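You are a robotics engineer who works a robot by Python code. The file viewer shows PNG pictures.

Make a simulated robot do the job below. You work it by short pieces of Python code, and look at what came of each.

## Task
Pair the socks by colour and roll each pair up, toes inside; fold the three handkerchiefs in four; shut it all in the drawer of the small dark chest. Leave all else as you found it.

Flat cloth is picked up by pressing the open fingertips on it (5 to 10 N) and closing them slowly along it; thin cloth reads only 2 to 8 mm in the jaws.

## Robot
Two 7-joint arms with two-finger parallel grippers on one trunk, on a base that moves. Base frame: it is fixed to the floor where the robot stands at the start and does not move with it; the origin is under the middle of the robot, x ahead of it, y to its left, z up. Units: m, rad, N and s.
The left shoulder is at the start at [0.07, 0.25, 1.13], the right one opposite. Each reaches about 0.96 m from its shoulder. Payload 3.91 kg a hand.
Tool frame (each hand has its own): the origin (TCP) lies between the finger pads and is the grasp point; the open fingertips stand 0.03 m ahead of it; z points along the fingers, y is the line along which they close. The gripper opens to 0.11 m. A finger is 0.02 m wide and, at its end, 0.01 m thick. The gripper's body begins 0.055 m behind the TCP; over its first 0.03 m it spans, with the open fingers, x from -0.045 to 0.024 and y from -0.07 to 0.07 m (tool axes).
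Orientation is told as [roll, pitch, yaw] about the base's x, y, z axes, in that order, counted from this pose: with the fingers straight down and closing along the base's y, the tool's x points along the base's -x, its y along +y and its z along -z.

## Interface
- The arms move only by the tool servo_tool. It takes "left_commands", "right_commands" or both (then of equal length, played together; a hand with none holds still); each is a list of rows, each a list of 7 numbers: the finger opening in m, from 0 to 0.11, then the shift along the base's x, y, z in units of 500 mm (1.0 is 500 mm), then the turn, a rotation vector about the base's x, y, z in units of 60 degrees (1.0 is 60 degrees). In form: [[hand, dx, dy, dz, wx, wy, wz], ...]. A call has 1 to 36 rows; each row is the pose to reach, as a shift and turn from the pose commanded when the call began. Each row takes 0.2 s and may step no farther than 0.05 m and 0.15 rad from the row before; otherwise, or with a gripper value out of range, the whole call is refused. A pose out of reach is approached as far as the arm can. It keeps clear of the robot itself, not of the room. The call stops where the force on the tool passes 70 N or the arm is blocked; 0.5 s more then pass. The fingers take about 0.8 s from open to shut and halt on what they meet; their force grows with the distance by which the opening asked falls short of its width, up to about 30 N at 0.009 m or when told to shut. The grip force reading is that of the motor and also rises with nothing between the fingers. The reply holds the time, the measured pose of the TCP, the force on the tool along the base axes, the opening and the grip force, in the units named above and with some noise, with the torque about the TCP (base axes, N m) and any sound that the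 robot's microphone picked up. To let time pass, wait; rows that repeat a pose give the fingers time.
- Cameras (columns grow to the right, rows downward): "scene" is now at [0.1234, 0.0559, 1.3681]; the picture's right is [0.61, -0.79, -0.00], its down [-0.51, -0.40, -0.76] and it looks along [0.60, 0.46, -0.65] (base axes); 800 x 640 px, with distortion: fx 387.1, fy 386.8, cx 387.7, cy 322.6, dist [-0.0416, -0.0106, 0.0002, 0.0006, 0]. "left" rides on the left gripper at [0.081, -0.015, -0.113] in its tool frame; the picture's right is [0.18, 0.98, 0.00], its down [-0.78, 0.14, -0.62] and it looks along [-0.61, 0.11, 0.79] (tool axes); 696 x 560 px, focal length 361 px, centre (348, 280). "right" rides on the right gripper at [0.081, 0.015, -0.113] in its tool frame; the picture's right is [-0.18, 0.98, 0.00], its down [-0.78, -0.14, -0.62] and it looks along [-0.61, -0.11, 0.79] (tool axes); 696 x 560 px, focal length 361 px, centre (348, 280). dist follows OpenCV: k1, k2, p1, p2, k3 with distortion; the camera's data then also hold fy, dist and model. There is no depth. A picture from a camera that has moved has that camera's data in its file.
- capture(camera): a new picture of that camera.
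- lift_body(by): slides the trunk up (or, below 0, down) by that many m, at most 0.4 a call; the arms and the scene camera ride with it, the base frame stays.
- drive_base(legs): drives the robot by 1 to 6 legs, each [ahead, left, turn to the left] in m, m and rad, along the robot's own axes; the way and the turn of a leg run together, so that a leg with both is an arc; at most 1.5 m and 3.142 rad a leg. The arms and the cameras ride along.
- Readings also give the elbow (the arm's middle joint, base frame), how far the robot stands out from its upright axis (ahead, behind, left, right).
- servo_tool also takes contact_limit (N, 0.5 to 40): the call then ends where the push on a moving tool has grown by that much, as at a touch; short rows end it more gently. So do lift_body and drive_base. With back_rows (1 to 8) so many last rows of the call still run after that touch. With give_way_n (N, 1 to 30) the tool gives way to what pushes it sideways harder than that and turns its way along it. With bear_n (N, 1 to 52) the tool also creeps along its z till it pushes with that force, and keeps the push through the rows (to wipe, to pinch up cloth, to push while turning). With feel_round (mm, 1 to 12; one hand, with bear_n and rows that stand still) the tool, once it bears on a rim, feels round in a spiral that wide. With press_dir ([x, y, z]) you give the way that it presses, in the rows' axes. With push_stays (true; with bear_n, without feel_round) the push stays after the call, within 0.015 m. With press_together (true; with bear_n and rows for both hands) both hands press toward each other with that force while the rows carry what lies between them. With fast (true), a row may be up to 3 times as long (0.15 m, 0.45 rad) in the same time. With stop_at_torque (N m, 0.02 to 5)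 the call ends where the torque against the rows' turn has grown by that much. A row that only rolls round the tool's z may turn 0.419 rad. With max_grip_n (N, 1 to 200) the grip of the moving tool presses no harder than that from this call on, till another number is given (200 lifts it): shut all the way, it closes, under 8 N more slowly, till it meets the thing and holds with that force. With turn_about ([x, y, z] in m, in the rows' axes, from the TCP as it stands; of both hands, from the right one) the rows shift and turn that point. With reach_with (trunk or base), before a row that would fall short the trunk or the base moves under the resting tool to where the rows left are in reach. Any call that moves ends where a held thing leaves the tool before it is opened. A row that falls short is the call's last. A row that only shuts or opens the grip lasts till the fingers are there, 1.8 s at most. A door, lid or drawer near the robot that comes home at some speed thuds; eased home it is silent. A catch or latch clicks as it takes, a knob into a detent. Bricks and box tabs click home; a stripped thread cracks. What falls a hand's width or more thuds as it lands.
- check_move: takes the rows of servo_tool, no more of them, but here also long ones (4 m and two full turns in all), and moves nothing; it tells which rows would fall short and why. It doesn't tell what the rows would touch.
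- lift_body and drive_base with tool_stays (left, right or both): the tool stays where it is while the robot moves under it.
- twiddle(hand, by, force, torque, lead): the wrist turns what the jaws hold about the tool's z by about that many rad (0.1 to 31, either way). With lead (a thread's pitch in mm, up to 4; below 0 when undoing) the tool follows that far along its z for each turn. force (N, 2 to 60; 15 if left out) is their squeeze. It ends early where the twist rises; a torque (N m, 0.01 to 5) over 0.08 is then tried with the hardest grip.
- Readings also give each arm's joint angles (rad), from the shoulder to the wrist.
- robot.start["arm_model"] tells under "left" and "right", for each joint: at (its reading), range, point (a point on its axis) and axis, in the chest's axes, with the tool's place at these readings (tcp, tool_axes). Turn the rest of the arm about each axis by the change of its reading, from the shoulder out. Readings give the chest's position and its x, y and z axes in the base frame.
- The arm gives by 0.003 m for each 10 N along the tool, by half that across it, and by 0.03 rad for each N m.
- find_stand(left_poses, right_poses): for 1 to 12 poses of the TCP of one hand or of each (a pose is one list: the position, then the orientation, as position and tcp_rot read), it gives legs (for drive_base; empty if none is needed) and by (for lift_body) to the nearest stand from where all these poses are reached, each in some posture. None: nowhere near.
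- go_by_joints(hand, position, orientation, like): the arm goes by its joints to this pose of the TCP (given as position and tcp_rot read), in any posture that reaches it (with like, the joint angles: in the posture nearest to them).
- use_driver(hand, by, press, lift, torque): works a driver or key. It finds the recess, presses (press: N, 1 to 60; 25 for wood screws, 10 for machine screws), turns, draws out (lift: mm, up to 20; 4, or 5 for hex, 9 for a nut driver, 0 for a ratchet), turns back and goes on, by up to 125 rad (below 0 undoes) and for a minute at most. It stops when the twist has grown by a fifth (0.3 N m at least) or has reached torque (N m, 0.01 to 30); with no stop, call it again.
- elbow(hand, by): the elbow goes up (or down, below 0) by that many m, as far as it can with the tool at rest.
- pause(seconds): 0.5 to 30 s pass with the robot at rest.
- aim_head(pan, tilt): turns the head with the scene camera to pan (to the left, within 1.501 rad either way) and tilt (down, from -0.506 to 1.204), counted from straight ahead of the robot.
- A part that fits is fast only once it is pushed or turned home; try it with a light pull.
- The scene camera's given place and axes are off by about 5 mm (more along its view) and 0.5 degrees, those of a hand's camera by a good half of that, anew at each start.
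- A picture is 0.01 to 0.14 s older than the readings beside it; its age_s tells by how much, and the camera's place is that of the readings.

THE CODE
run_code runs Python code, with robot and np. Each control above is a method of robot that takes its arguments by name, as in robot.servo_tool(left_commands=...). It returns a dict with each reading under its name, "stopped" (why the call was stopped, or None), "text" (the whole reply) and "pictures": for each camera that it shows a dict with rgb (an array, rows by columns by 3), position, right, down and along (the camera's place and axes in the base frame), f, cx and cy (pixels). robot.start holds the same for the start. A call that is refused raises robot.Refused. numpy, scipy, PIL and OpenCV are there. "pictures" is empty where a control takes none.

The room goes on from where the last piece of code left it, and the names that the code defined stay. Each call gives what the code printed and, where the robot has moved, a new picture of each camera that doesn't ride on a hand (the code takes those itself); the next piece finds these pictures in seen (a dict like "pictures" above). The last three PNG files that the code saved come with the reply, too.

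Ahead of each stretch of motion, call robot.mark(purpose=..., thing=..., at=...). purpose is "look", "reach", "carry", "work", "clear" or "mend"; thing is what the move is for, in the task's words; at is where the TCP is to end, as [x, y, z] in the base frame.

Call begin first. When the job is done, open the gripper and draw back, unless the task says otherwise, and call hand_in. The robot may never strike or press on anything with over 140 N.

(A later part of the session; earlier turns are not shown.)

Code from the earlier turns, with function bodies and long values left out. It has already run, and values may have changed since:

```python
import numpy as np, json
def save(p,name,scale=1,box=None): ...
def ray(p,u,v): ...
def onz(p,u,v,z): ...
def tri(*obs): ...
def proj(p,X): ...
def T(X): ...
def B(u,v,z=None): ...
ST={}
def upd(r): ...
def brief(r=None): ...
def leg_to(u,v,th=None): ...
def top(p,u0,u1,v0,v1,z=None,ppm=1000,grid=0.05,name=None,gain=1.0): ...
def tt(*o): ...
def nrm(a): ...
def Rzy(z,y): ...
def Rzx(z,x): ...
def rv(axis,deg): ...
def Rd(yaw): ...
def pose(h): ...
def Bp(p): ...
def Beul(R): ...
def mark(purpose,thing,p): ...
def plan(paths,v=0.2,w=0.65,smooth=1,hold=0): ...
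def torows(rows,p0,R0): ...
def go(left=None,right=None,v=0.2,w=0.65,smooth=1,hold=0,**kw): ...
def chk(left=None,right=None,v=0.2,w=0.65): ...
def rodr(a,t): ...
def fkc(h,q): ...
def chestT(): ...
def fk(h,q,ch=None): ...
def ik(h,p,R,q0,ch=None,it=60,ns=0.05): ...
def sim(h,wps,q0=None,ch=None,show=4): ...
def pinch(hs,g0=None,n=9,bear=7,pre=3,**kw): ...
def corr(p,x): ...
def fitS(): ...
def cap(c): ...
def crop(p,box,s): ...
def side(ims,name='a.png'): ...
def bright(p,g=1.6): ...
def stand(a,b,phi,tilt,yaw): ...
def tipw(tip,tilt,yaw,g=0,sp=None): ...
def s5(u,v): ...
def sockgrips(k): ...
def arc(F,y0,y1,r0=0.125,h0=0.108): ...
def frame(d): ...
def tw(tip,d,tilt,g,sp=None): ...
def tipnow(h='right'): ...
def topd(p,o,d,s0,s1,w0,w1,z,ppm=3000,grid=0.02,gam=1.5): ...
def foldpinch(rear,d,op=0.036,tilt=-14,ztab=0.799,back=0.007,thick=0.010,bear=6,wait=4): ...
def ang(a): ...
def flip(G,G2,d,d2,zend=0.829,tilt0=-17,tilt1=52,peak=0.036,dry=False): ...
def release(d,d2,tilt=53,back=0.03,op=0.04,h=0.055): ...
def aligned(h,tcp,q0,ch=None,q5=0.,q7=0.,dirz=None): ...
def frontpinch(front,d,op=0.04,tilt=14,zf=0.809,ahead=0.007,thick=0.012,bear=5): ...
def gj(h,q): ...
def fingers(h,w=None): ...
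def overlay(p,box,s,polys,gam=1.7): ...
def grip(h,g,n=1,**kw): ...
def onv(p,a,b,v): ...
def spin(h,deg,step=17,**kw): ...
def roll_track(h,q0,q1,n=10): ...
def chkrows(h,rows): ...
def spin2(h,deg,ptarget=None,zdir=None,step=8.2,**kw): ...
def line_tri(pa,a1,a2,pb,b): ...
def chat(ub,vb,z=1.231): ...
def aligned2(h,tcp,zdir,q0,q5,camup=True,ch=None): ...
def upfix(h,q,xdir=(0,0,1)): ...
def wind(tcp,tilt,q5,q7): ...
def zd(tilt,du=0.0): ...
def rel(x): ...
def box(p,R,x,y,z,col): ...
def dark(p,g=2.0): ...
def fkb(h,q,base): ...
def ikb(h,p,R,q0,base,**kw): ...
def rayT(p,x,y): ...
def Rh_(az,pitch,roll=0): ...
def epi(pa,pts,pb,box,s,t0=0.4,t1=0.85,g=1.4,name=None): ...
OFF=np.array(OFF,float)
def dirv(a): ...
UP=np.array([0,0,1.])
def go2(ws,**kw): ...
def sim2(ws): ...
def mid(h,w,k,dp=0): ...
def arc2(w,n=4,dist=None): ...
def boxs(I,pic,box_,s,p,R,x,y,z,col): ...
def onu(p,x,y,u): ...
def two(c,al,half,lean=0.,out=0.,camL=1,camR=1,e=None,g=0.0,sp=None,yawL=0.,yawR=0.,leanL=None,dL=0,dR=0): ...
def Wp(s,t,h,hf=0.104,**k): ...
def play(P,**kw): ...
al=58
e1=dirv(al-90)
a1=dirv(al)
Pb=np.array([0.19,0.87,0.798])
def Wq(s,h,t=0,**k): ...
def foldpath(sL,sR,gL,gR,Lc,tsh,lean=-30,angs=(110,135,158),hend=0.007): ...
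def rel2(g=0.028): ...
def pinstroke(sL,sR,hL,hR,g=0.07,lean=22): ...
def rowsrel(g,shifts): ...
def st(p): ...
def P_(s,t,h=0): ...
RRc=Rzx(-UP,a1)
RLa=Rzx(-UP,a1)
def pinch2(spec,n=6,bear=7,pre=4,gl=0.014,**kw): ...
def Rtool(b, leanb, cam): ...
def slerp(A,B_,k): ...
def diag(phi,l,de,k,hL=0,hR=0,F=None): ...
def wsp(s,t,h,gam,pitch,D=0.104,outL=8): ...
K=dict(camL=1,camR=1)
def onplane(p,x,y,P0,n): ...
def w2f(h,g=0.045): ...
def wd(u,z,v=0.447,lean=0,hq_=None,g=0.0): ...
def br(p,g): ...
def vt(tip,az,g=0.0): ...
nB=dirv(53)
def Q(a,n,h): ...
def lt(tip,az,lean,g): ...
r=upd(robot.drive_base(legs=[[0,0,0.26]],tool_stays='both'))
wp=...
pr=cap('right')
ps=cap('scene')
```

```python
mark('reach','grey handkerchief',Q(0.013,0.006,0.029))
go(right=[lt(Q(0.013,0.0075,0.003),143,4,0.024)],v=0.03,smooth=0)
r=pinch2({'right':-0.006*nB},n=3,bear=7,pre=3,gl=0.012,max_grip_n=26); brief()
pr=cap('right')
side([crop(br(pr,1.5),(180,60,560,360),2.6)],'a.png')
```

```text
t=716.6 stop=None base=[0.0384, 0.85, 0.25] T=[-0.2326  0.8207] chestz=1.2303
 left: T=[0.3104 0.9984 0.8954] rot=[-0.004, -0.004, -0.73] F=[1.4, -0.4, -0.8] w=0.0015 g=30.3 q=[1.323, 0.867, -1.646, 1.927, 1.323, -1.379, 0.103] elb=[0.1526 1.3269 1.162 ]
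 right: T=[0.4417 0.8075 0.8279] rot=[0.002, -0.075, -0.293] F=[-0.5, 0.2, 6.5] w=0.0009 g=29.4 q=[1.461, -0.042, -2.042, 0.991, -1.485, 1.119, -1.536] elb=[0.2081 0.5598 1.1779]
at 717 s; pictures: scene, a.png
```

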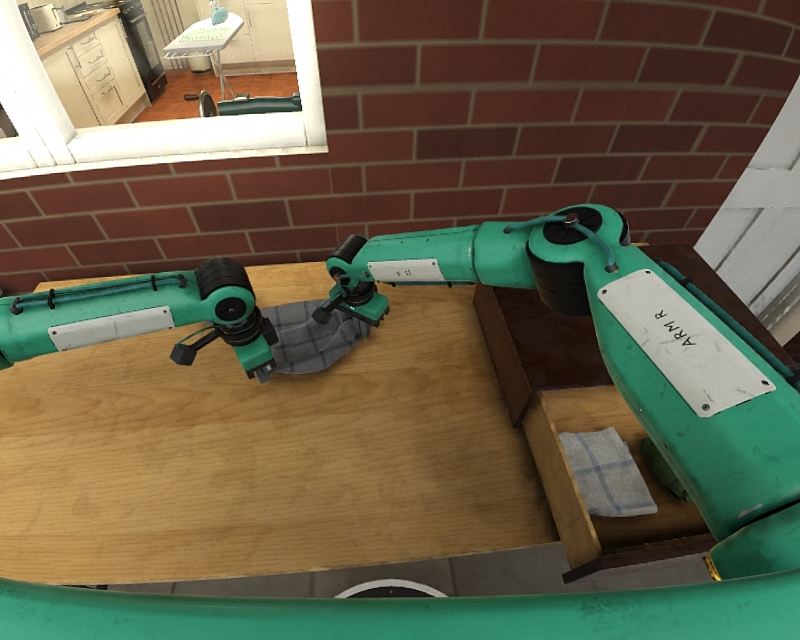

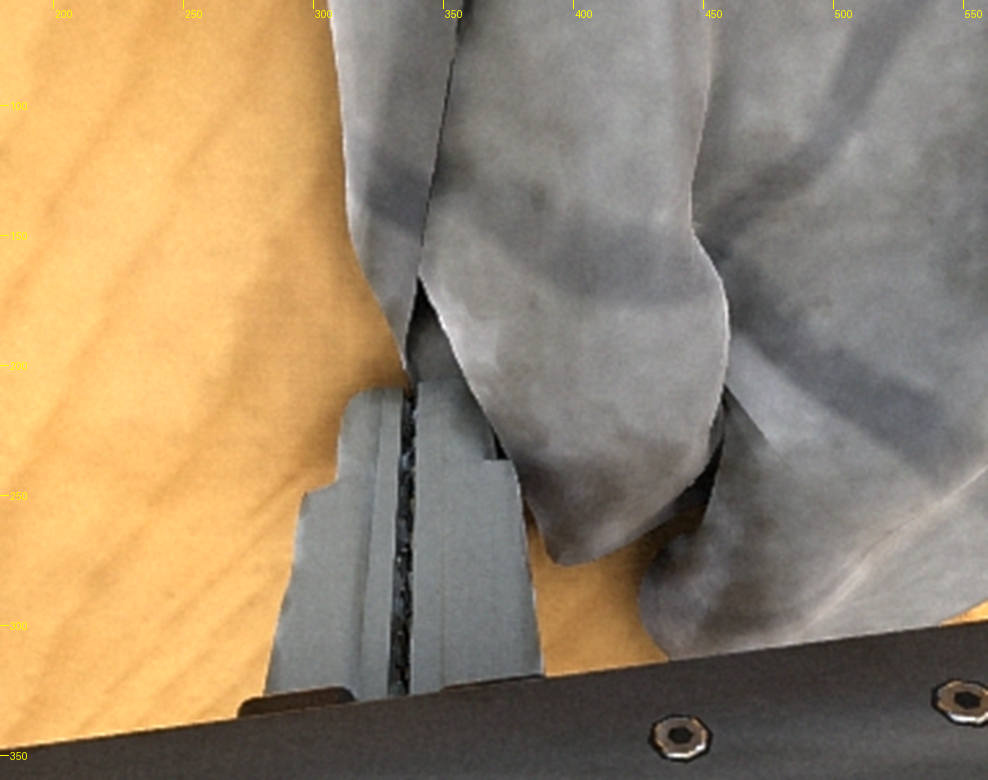

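```python
p,R=pose('right')
mark('work','grey handkerchief',p+0.025*UP-0.04*nB)
go(right=[(p+0.008*UP-0.004*nB,R,0.0),(p+0.025*UP-0.04*nB,R,0.0)],v=0.06,hold=1); brief()
pr=cap('right'); ps=cap('scene')
side([crop(br(pr,1.5),(180,0,640,360),2.2)],'a.png')
side([crop(br(ps,1.6),(230,270,430,410),5)],'b.png')
```

```text
t=718.3 stop=None base=[0.0384, 0.85, 0.25] T=[-0.2326  0.8207] chestz=1.2305
 left: T=[0.3109 0.9978 0.8953] rot=[-0.004, -0.006, -0.73] F=[3.5, -2.7, -1.1] w=0.0015 g=30.0 q=[1.323, 0.867, -1.644, 1.927, 1.323, -1.375, 0.105] elb=[0.1526 1.3269 1.162 ]
 right: T=[0.4162 0.7752 0.8493] rot=[0.002, -0.075, -0.292] F=[-2.4, 2.2, 0.6] w=0.0009 g=29.7 q=[1.532, 0.079, -2.054, 1.213, -1.513, 1.107, -1.445] elb=[0.2074 0.5118 1.2061]
at 718 s; pictures: scene, a.png, b.png
```

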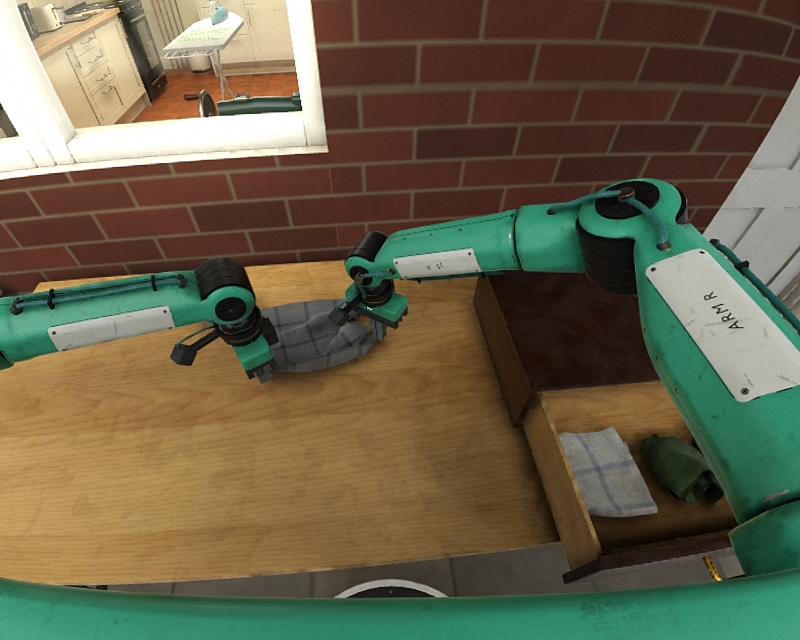

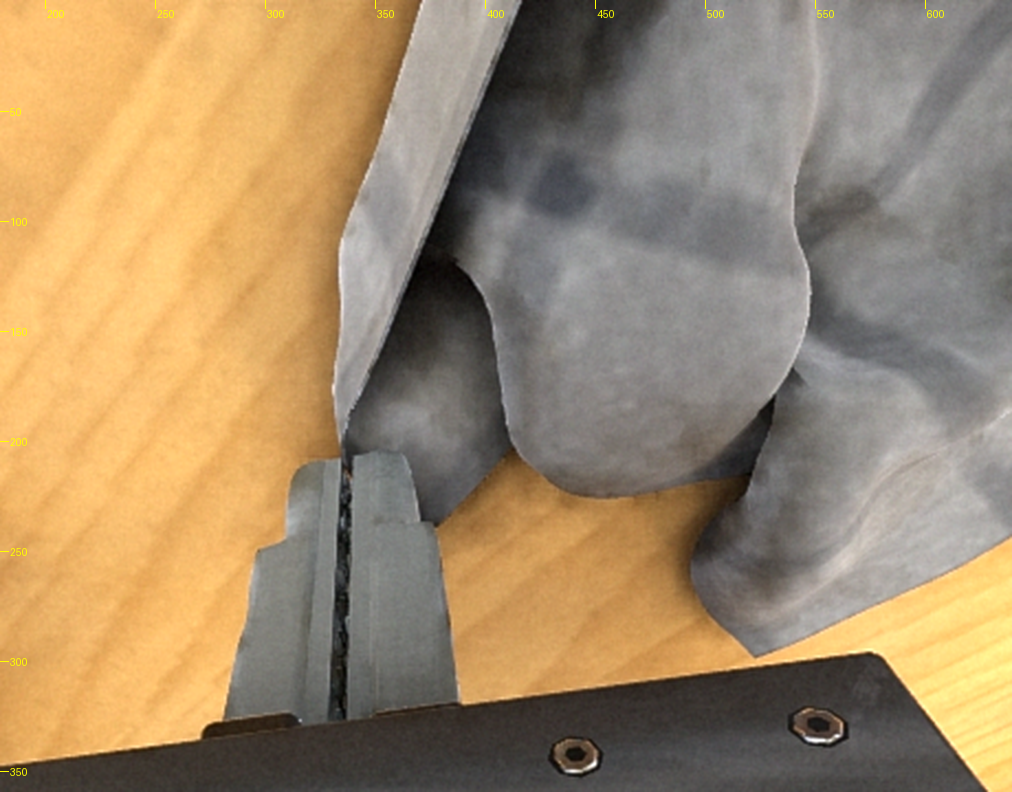

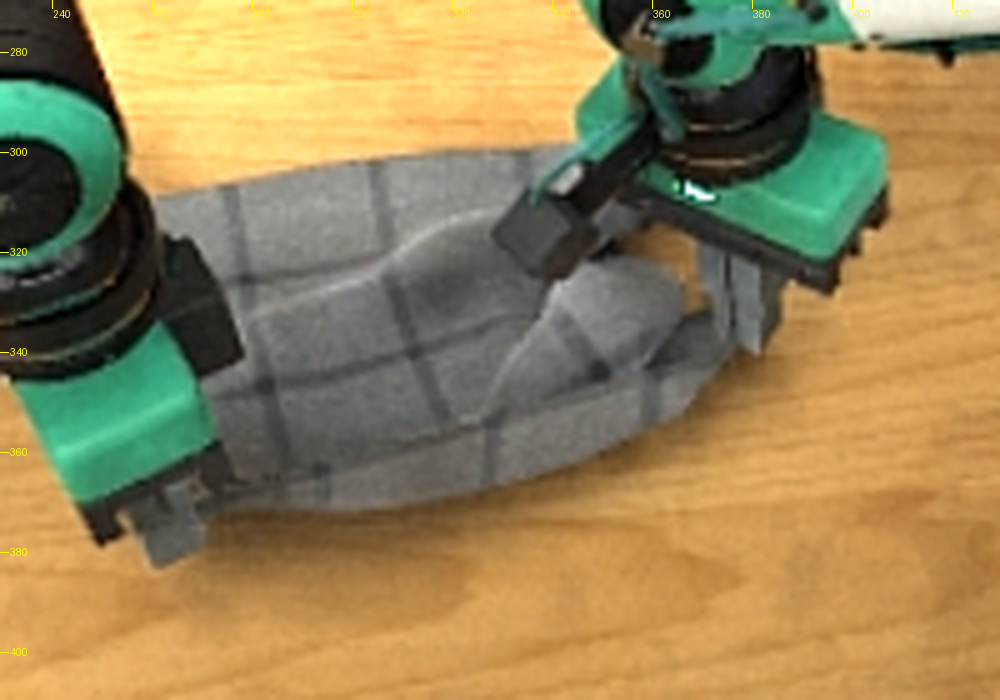

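```python
Pb0=Pb.copy(); OFF0=OFF.copy()
def setframe(dl):
    global Pb,e1,a1,al,OFF,RLa,RRc
    b0=np.array([-0.234,0.82,0]); b=np.r_[T(np.r_[ST['base'][:2],0])[:2],0] if 'base' in ST else None
    Rr=rv(UP,dl); Pb=BASE+Rr@(Pb0-b0); al=58+dl; e1=dirv(al-90); a1=dirv(al); OFF=Rr@OFF0; RLa=RRc=Rzx(-UP,a1)
print([k for k in ST if 'base' in k])
BASE=np.array([-0.2326,0.8207,0.0])
Rr=rv(UP,14.3); Pb=BASE+Rr@(Pb0-np.array([-0.234,0.82,0])); al=58+14.3; e1=dirv(al-90); a1=dirv(al); OFF=Rr@OFF0; RLa=RRc=Rzx(-UP,a1)
print(Pb,al,OFF)
hf=0.1235
ws=[two([0.36,0.885,0.90],116,hf,dL=0.005*UP,yawR=10,**K),two([0.385,0.88,1.0],97,hf,dL=-0.012*UP,**K),two(P_(0.257,-0.025,0.29),al,hf,dL=-0.016*UP,**K)]
sim2(ws)
```

```text
[]
[0.1659 0.9739 0.798 ] 72.3 [-0.0094 -0.0055  0.002 ]
left
   [0.315 1.002 0.933] q [ 1.38  0.88 -1.62  1.94  1.38 -1.43  0.05] err 0.000 0.00 elb [0.15 1.33 1.18]
   [0.379 1.008 1.016] q [ 1.52  0.83 -1.57  1.76  1.53 -1.54 -0.42] err 0.000 0.00 elb [0.17 1.31 1.22]
   [0.45  0.995 1.1  ] q [ 1.66  0.69 -1.55  1.48  1.63 -1.65 -0.99] err 0.000 0.00 elb [0.2  1.27 1.26]
right
   [0.414 0.774 0.93 ] q [ 1.59  0.14 -1.9   1.26 -1.45  1.26 -1.2 ] err 0.000 0.00 elb [0.21 0.49 1.23]
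   [0.4   0.757 1.03 ] q [ 1.72  0.23 -1.81  1.39 -1.39  1.39 -0.66] err 0.000 0.00 elb [0.2  0.45 1.28]
   [0.366 0.754 1.118] q [ 1.86  0.28 -1.76  1.51 -1.29  1.48 -0.17] err 0.000 0.00 elb [0.18 0.44 1.34]
at 718 s; pictures: none, as the robot has not moved
```

```python
mark('work','grey handkerchief',ws[-1]['right'][0])
go2(ws,v=0.13,w=0.5,hold=2); brief()
ps=cap('scene'); pl=cap('left'); pr=cap('right')
side([crop(br(pl,1.3),(100,0,696,400),1),crop(br(pr,1.3),(100,0,696,400),1)],'a.png')
side([crop(br(ps,1.4),(200,130,480,420),3.4)],'b.png')
```

```text
t=722.0 stop=None base=[0.0384, 0.85, 0.25] T=[-0.2326  0.8207] chestz=1.2318
 left: T=[0.45   0.9952 1.1003] rot=[0.005, 0.0, -1.524] F=[0.2, -1.8, -0.2] w=0.0015 g=29.9 q=[1.625, 0.698, -1.494, 1.503, 1.599, -1.679, -0.974] elb=[0.2004 1.2718 1.2512]
 right: T=[0.367  0.7536 1.118 ] rot=[0.0, 0.002, -1.524] F=[0.2, 1.4, -0.4] w=0.0009 g=29.8 q=[1.972, 0.258, -1.922, 1.518, -1.166, 1.363, -0.211] elb=[0.1651 0.4456 1.3789]
at 724 s; pictures: scene, a.png, b.png
```

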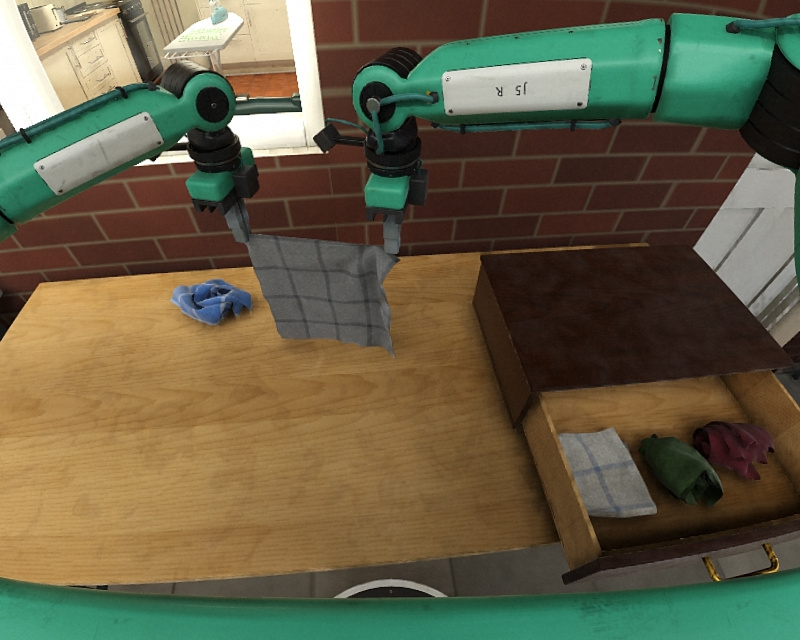

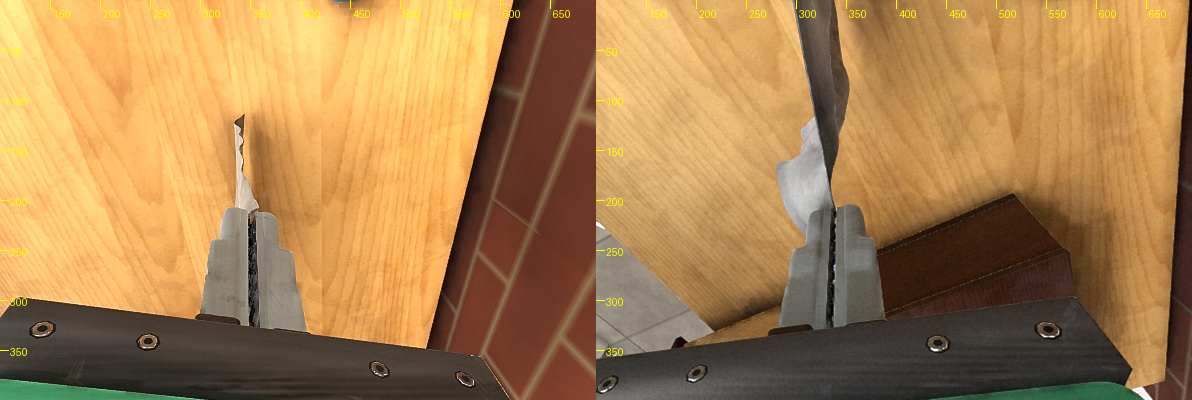

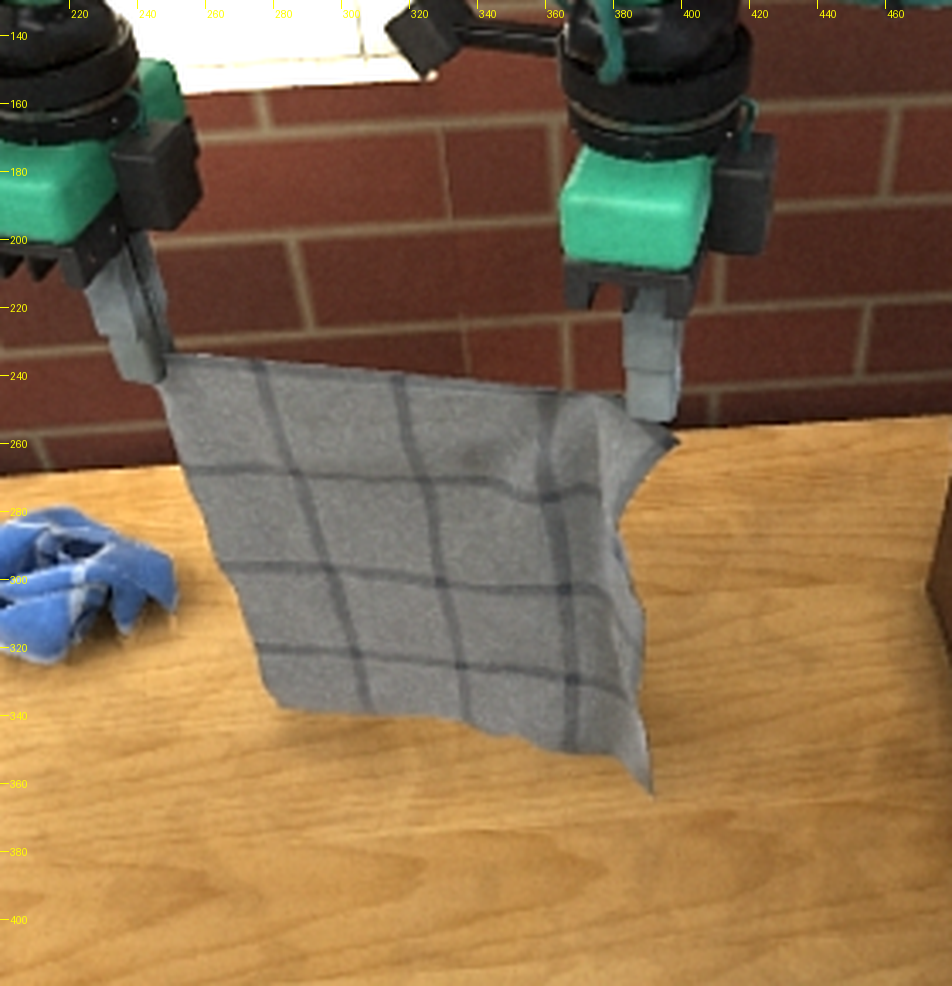

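```python
for nm,xy in dict(topL=(250,233),topR=(375,246),botL=(281,337),bot1=(307,339),bot2=(336,342),bot3=(367,351),s1L=(286,268),s1R=(361,275),s3L=(304,322),s3R=(367,329)).items():
    X=onplane(ps,*xy,P_(0.263,0,0),e1); print(nm,np.round(st(X),3), round(X[2]-0.798,3))
print('C',tt((ps,391.5,363),(pr,280,166)), 'D',tt((ps,281,337),(pl,343,114)))
```

```text
topL [0.263 0.086 0.286] 0.286
topR [ 0.263 -0.12   0.289] 0.289
botL [0.263 0.094 0.018] 0.018
bot1 [0.263 0.034 0.026] 0.026
bot2 [ 0.263 -0.029  0.031] 0.031
bot3 [ 0.263 -0.094  0.017] 0.017
s1L [0.263 0.039 0.22 ] 0.22
s1R [ 0.263 -0.094  0.226] 0.226
s3L [0.263 0.031 0.081] 0.081
s3R [ 0.263 -0.098  0.088] 0.088
C (array([0.2937, 0.7558, 0.9023]), [0.0087, 0.0087]) D (array([0.4447, 0.984 , 0.8164]), [0.0005, 0.0005])
at 724 s; pictures: none, as the robot has not moved
```

```python
t0=-0.015
def layw(s,h,ln,phi,d=0.012,hf_=None):
    return two(P_(s,t0,h),al,hf if hf_ is None else hf_,lean=ln,dL=-d*(np.cos(np.radians(phi))*UP+np.sin(np.radians(phi))*e1),**K)
pre_=[layw(0.1,0.295,0,0),layw(-0.06,0.285,0,0)]
L_=[(-0.02,0.262,0,0),(0.035,0.226,0,5),(0.10,0.16,3,12),(0.163,0.095,7,25),(0.214,0.048,12,50),(0.246,0.022,15,75),(0.268,0.011,16,88)]
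ws=[layw(*x) for x in L_]
sim2(pre_+ws)
```

```text
left
   [0.304 1.052 1.109] q [ 1.69  1.03 -1.53  2.01  1.69 -1.67 -0.79] err 0.000 0.00 elb [0.12 1.37 1.26]
   [0.151 1.101 1.099] q [ 1.73  1.37 -1.53  2.46  1.75 -1.67 -0.68] err 0.000 0.00 elb [-0.    1.44  1.25]
   [0.189 1.089 1.076] q [ 1.68  1.28 -1.57  2.36  1.66 -1.62 -0.7 ] err 0.000 0.00 elb [0.03 1.42 1.25]
   [0.241 1.072 1.04 ] q [ 1.61  1.17 -1.62  2.22  1.57 -1.55 -0.73] err 0.000 0.00 elb [0.07 1.4  1.24]
   [0.303 1.053 0.974] q [ 1.5   1.01 -1.67  1.98  1.51 -1.48 -0.8 ] err 0.000 0.00 elb [0.12 1.36 1.21]
   [0.362 1.034 0.91 ] q [ 1.41  0.83 -1.69  1.7   1.5  -1.44 -0.91] err 0.000 0.00 elb [0.17 1.31 1.18]
   [0.409 1.019 0.866] q [ 1.35  0.67 -1.69  1.4   1.55 -1.47 -1.04] err 0.000 0.00 elb [0.2  1.26 1.16]
   [0.439 1.009 0.844] q [ 1.32  0.56 -1.69  1.19  1.57 -1.5  -1.14] err 0.000 0.00 elb [0.22 1.22 1.14]
   [0.46  1.002 0.835] q [ 1.31  0.49 -1.68  1.05  1.58 -1.51 -1.21] err 0.000 0.00 elb [0.23 1.19 1.14]
right
   [0.219 0.812 1.123] q [ 2.03  0.23 -1.82  1.9  -1.18  1.31  0.2 ] err 0.000 0.00 elb [0.16 0.46 1.4 ]
   [0.067 0.86  1.113] q [ 2.07  0.06 -1.7   2.17 -1.19  1.23  0.65] err 0.000 0.00 elb [0.16 0.52 1.42]
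   [0.105 0.848 1.09 ] q [ 2.    0.11 -1.76  2.13 -1.26  1.24  0.56] err 0.000 0.00 elb [0.17 0.5  1.4 ]
   [0.157 0.831 1.054] q [ 1.92  0.16 -1.84  2.05 -1.35  1.24  0.44] err 0.000 0.00 elb [0.18 0.48 1.36]
   [0.221 0.811 0.988] q [ 1.75  0.21 -1.9   1.88 -1.43  1.23  0.25] err 0.000 0.00 elb [0.2  0.46 1.3 ]
   [0.283 0.791 0.923] q [ 1.59  0.23 -1.91  1.65 -1.45  1.24  0.02] err 0.000 0.00 elb [0.2  0.45 1.23]
   [0.334 0.775 0.875] q [ 1.47  0.21 -1.87  1.39 -1.4   1.27 -0.22] err 0.000 0.00 elb [0.2  0.46 1.18]
   [0.366 0.765 0.849] q [ 1.39  0.18 -1.84  1.2  -1.38  1.32 -0.37] err 0.000 0.00 elb [0.2  0.47 1.16]
   [0.387 0.758 0.838] q [ 1.36  0.14 -1.82  1.08 -1.37  1.35 -0.46] err 0.000 0.00 elb [0.2  0.49 1.14]
at 724 s; pictures: none, as the robot has not moved
```

```python
print(robot.start['arm_model']['right']['range'])
pre_=[layw(0.1,0.295,0,0),layw(-0.05,0.283,0,0)]
W=pre_+ws
r=robot.check_move(left_commands=torows([w['left'][:3] for w in W],*pose('left')),right_commands=torows([w['right'][:3] for w in W],*pose('right'))); print(r['text'][:400])
if 'every row' in r['text']:
    mark('work','grey handkerchief',ws[-1]['right'][0])
    go2(pre_,v=0.16,hold=1)
    go2(ws,v=0.17,hold=1); brief()
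    ps=cap('scene'); pl=cap('left'); pr=cap('right')
    side([crop(br(pl,1.3),(0,0,696,400),1),crop(br(pr,1.3),(0,0,696,400),1)],'a.png')
    top(ps,0.05,0.55,0.62,1.2,ppm=1600,name='b.png',gain=1.4)
```

```text
[[-1.15192, 2.96706], [-0.40143, 2.56563], [-2.56563, 2.56563], [0.03491, 2.51327], [-2.86234, 2.86234], [-2.00713, 2.00713], [-3.00197, 3.00197]]
every row is in reach
t=732.1 stop=None base=[0.0384, 0.85, 0.25] T=[-0.2326  0.8207] chestz=1.2323
 left: T=[0.4602 1.0019 0.8354] rot=[-0.276, 0.0, -1.522] F=[0.8, -1.0, -0.1] w=0.0015 g=29.7 q=[1.307, 0.494, -1.672, 1.075, 1.571, -1.515, -1.189] elb=[0.2238 1.1994 1.1361]
 right: T=[0.3869 0.7571 0.8382] rot=[-0.278, 0.002, -1.526] F=[0.2, 0.6, 0.1] w=0.0009 g=30.2 q=[1.485, 0.112, -2.047, 1.103, -1.148, 1.215, -0.497] elb=[0.2044 0.4982 1.1899]
at 732 s; pictures: scene, a.png, b.png
```

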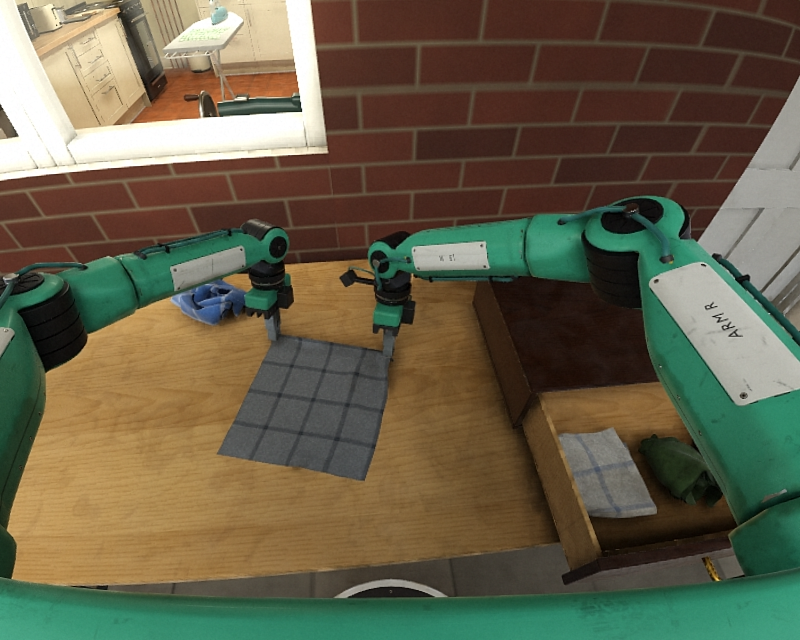

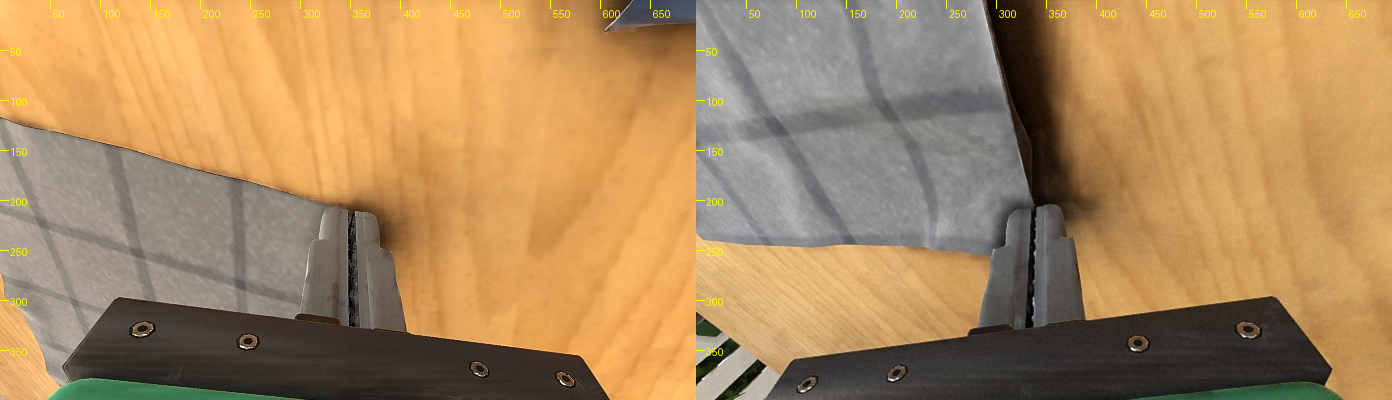

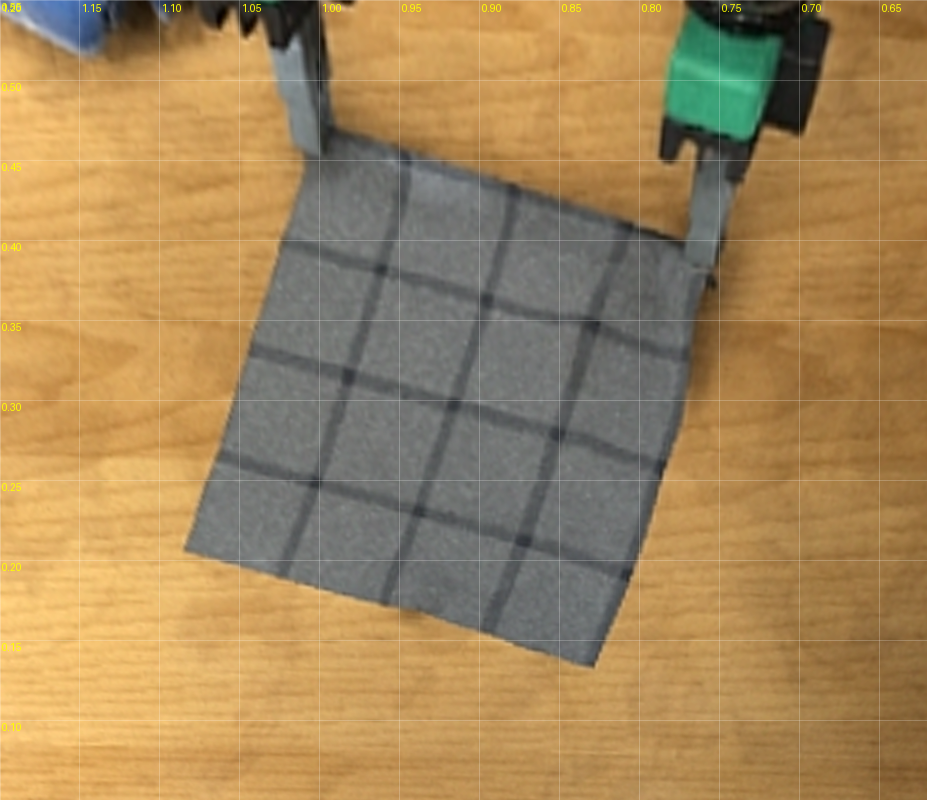

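```python
side([crop(br(ps,1.6),(255,320,415,390),7)],'a.png')
side([crop(br(pr,1.5),(200,0,420,280),3.5)],'b.png')
```

```text
at 732 s; pictures: a.png, b.png
```

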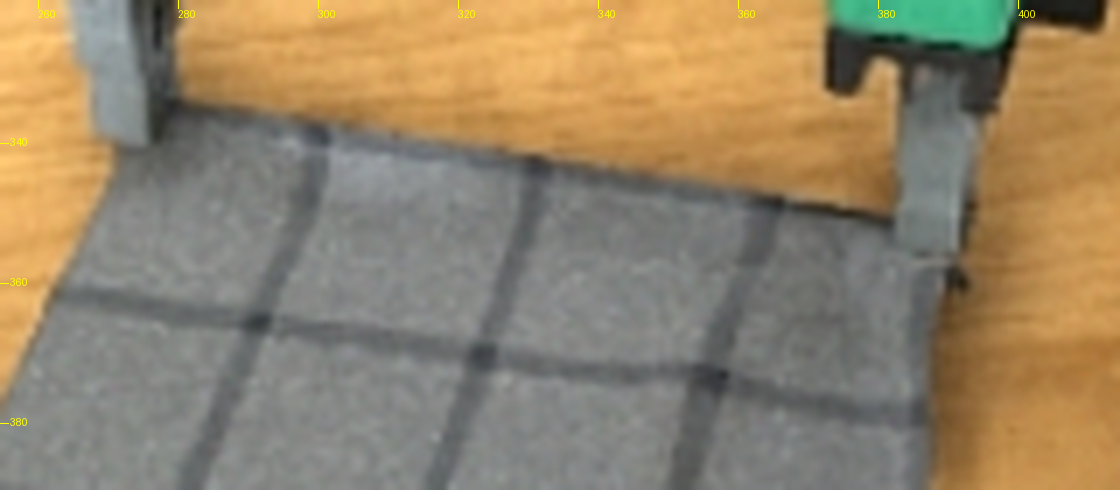

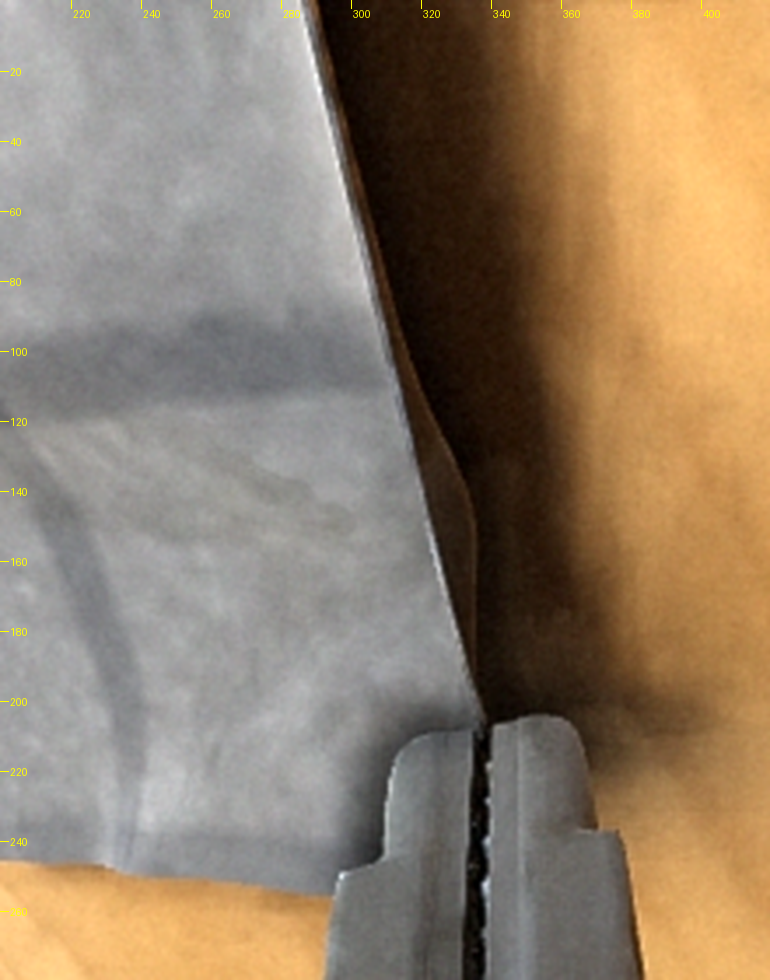

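```python
Lh=T(onz(ps,249.5,394,0.799)) if False else np.array([0.330,1.045,0.798]); Rh2=np.array([0.257,0.783,0.798])
print(st(Lh),st(Rh2))
c=(Lh+Rh2)/2+np.array([-0.008,0,0])+0.004*e1
W=rel2(0.024)
Wh=two(c+0.045*UP,74,0.121,g=0.038,**K)
mark('clear','grey handkerchief',W[-1]['right'][0])
go2(W,smooth=0)
mark('reach','grey handkerchief',Wh['right'][0])
Wm=two(c+0.06*UP+0.07*e1,73.5,0.122,lean=7,g=0.034,**K)
go2([Wm,Wh],v=0.16,hold=1); brief()
ps=cap('scene'); pl=cap('left'); pr=cap('right')
side([crop(br(pl,1.3),(0,0,696,400),1),crop(br(pr,1.3),(0,0,696,400),1)],'a.png')
side([top(p_,0.1,0.52,0.70,1.14,ppm=1400,gain=1.4,z=0.799) for p_ in (pl,pr)],'b.png')
side([crop(br(ps,1.6),(200,300,420,490),5)],'c.png')
```

```text
[0.1347 0.1176 0.    ] [ 0.1448 -0.1541  0.    ]
t=736.4 stop=None base=[0.0384, 0.85, 0.25] T=[-0.2326  0.8207] chestz=1.2313
 left: T=[0.3316 1.0342 0.8714] rot=[0.002, -0.002, -1.501] F=[0.6, -0.4, 0.0] w=0.0375 g=0.1 q=[1.302, 0.908, -1.669, 1.847, 1.318, -1.318, -0.777] elb=[0.1399 1.3391 1.1599]
 right: T=[0.2558 0.7967 0.8727] rot=[0.002, -0.002, -1.504] F=[0.3, -0.3, -0.4] w=0.039 g=0.0 q=[1.73, 0.103, -2.208, 1.752, -1.513, 0.937, 0.197] elb=[0.2035 0.5005 1.283 ]
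at 736 s; pictures: scene, a.png, b.png, c.png
```

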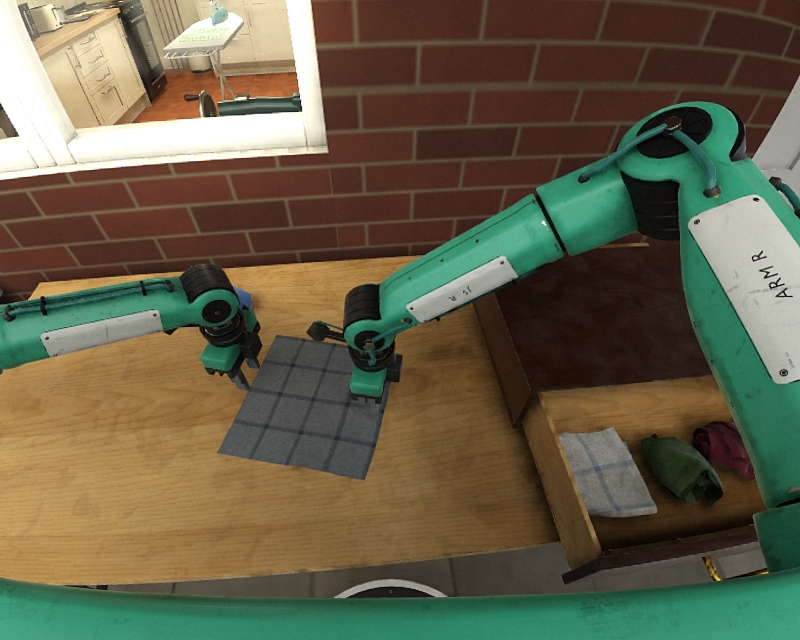

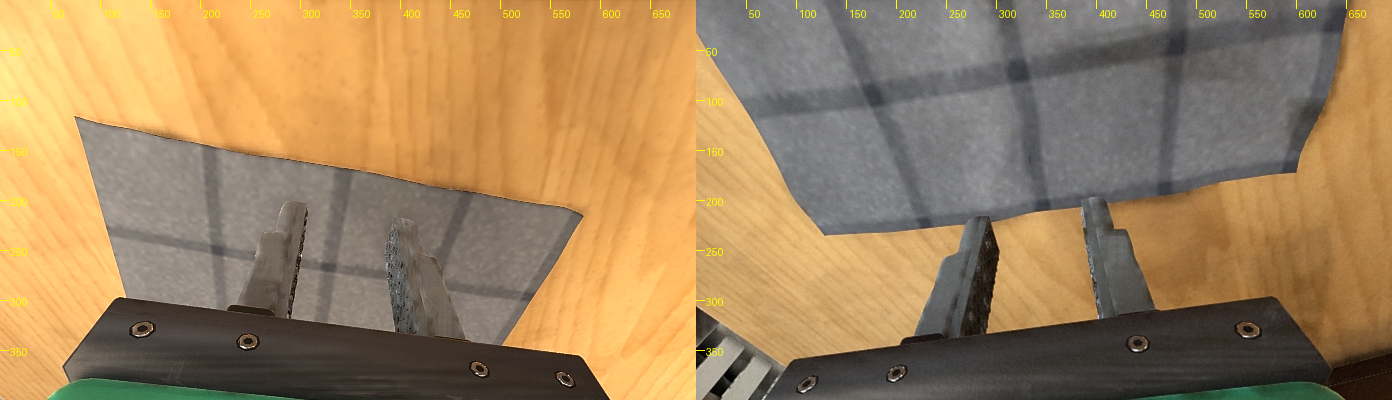

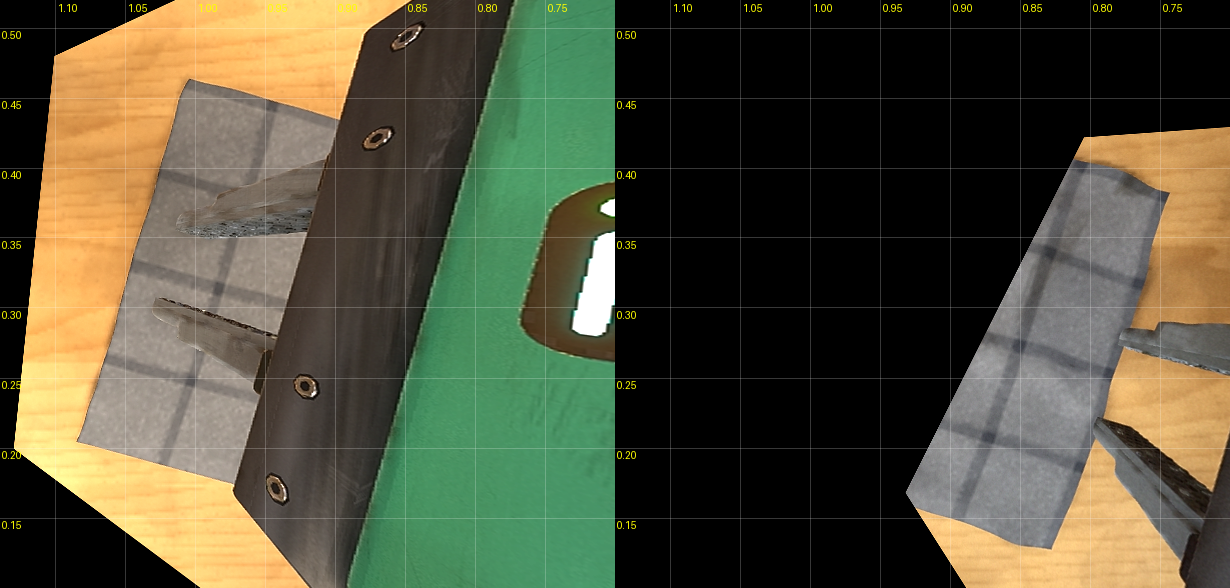

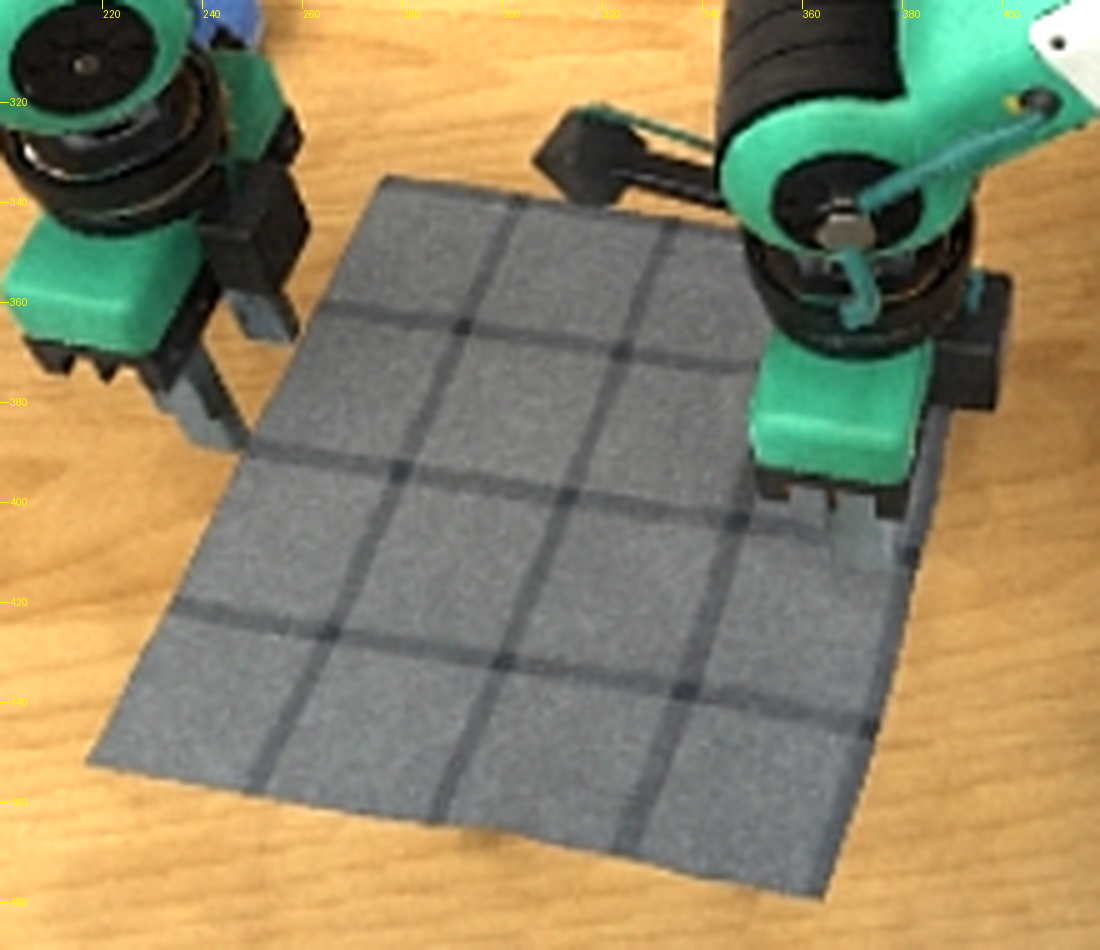

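```python
def oz(p,x,y,z=0.799): return T(onz(p,x,y,z))
cl=[oz(pl,75,117),oz(pl,583,215)]; cr=[oz(pr,127,234),oz(pr,601,172)]
print(cl,cr,np.linalg.norm(cl[0]-cl[1]),np.linalg.norm(cr[0]-cr[1]))
print('mid L',(cl[0]+cl[1])/2,'stripe edges',oz(pl,338,169),oz(pl,353,172))
print('mid R',(cr[0]+cr[1])/2,'stripe edges',oz(pr,333,211),oz(pr,349,210))
side([crop(br(pl,1.4),(280,140,420,260),4),crop(br(pr,1.4),(270,150,410,270),4)],'a.png')
```

```text
[array([0.2046, 1.0848, 0.799 ]), array([0.4635, 1.0051, 0.799 ])] [array([0.1275, 0.8292, 0.799 ]), array([0.3829, 0.7434, 0.799 ])] 0.2708808291829475 0.2693350885542123
mid L [0.334  1.0449 0.799 ] stripe edges [0.3274 1.0462 0.799 ] [0.3351 1.0438 0.799 ]
mid R [0.2552 0.7863 0.799 ] stripe edges [0.2445 0.7873 0.799 ] [0.253  0.7838 0.799 ]
at 736 s; pictures: a.png
```

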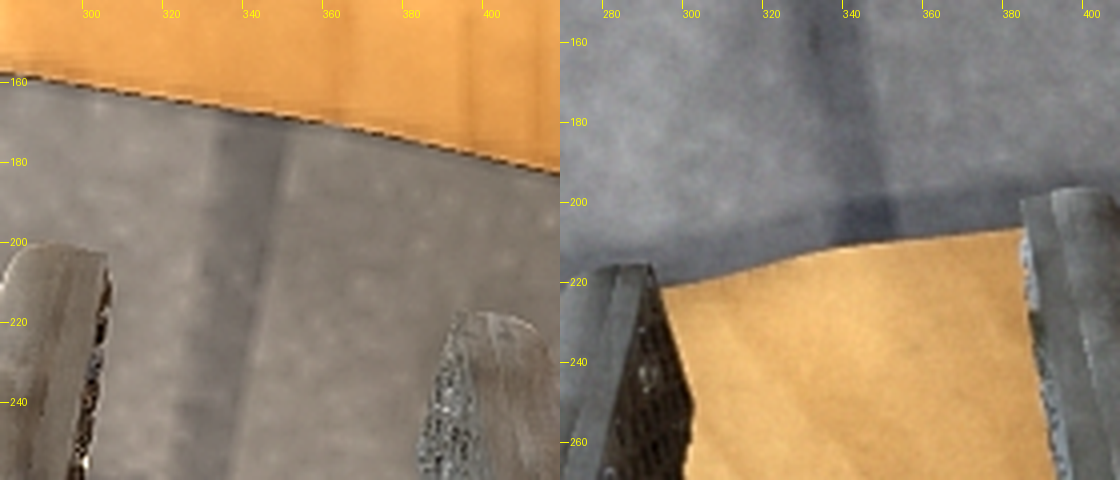

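```python
aa=dirv(74.3)
tl=np.array([0.3345,1.0445,0.801])-0.014*aa; tr=np.array([0.2547,0.7835,0.803])+0.015*aa
mark('reach','grey handkerchief',tr+0.027*UP)
go(left=[vt(tl+0.012*UP,74.3,0.038),vt(tl,74.3,0.038)+(0.04,)],right=[vt(tr+0.012*UP,74.3,0.038),vt(tr,74.3,0.038)+(0.04,)],v=0.1)
r=pinch2({'left':[0,0,0],'right':[0,0,0]},n=5,bear=7,pre=3,max_grip_n=26); brief()
ps=cap('scene'); pl=cap('left'); pr=cap('right')
side([crop(br(pl,1.3),(0,0,696,400),1),crop(br(pr,1.3),(0,0,696,400),1)],'a.png')
print(np.linalg.norm(tipnow('left')+OFF-tipnow('right')))
```

```text
t=741.2 stop=None base=[0.0384, 0.85, 0.25] T=[-0.2326  0.8207] chestz=1.2331
 left: T=[0.3309 1.0311 0.829 ] rot=[0.003, 0.0, -1.492] F=[0.4, 1.2, 6.6] w=0.0021 g=30.4 q=[1.241, 0.871, -1.698, 1.787, 1.264, -1.25, -0.768] elb=[0.1447 1.3289 1.143 ]
 right: T=[0.259  0.7986 0.8288] rot=[-0.004, 0.0, -1.49] F=[0.0, -1.0, 6.8] w=0.0021 g=29.5 q=[1.642, 0.077, -2.239, 1.674, -1.562, 0.902, 0.173] elb=[0.2079 0.5106 1.2498]
0.23542070130228657
at 741 s; pictures: scene, a.png
```

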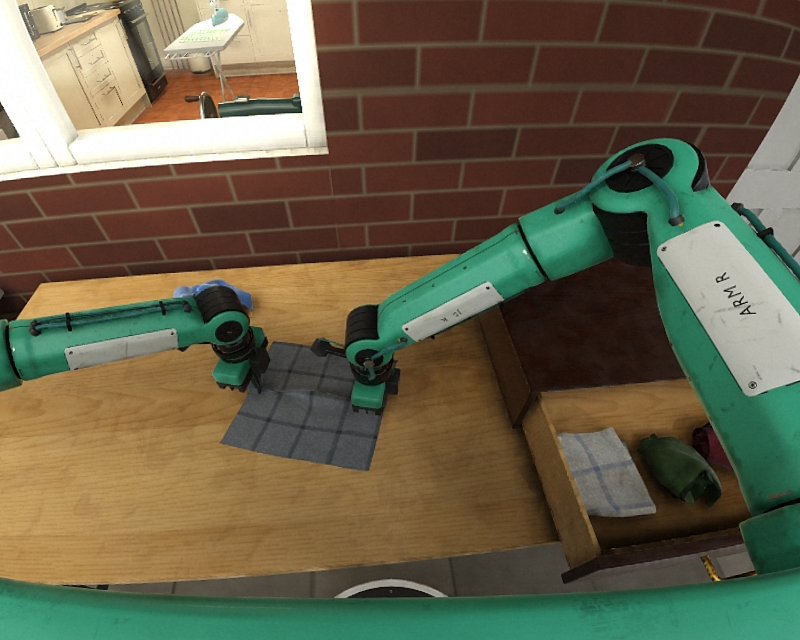

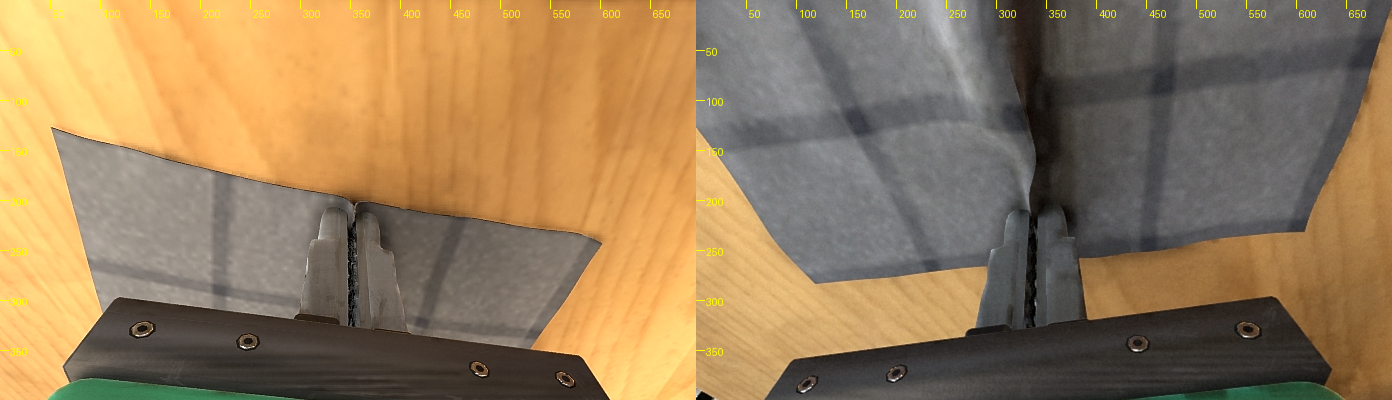

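```python
print([np.round((oz(pl,*xy)-tipnow('left'))@dirv(-15.7),4) for xy in((51,128),(602,243))],[np.round((oz(pr,*xy)-tipnow('right'))@dirv(-15.7),4) for xy in((118,283),(609,231))])
hf=0.119; t0=-0.012
ws=[two(P_(0.138,-0.019,0.03),74.3,hf,**K),two(P_(0.125,-0.017,0.11),74,hf,**K),two(P_(0.085,-0.014,0.15),73,hf,**K),two(P_(0.025,t0,0.147),al,hf,**K)]
mark('work','grey handkerchief',ws[-1]['right'][0])
go2(ws,v=0.11,hold=2); brief()
ps=cap('scene'); pl=cap('left'); pr=cap('right')
side([crop(br(pl,1.3),(150,0,550,300),1.6),crop(br(pr,1.3),(150,0,550,300),1.6)],'a.png')
side([crop(br(ps,1.6),(160,330,420,520),4)],'c.png')
```

```text
[np.float64(-0.1183), np.float64(0.1181)] [np.float64(-0.1179), np.float64(0.1189)]
t=744.3 stop=None base=[0.0384, 0.85, 0.25] T=[-0.2326  0.8207] chestz=1.2323
 left: T=[0.2317 1.0738 0.9699] rot=[0.002, 0.0, -1.525] F=[0.5, -0.5, -0.2] w=0.0021 g=29.9 q=[1.421, 1.169, -1.618, 2.236, 1.405, -1.461, -0.705] elb=[0.0665 1.4032 1.2062]
 right: T=[0.15   0.8406 0.9727] rot=[0.003, 0.007, -1.525] F=[-0.2, -0.3, 0.0] w=0.0021 g=30.4 q=[1.92, 0.044, -2.059, 2.044, -1.454, 1.0, 0.518] elb=[0.1887 0.5274 1.3612]
at 745 s; pictures: scene, a.png, c.png
```

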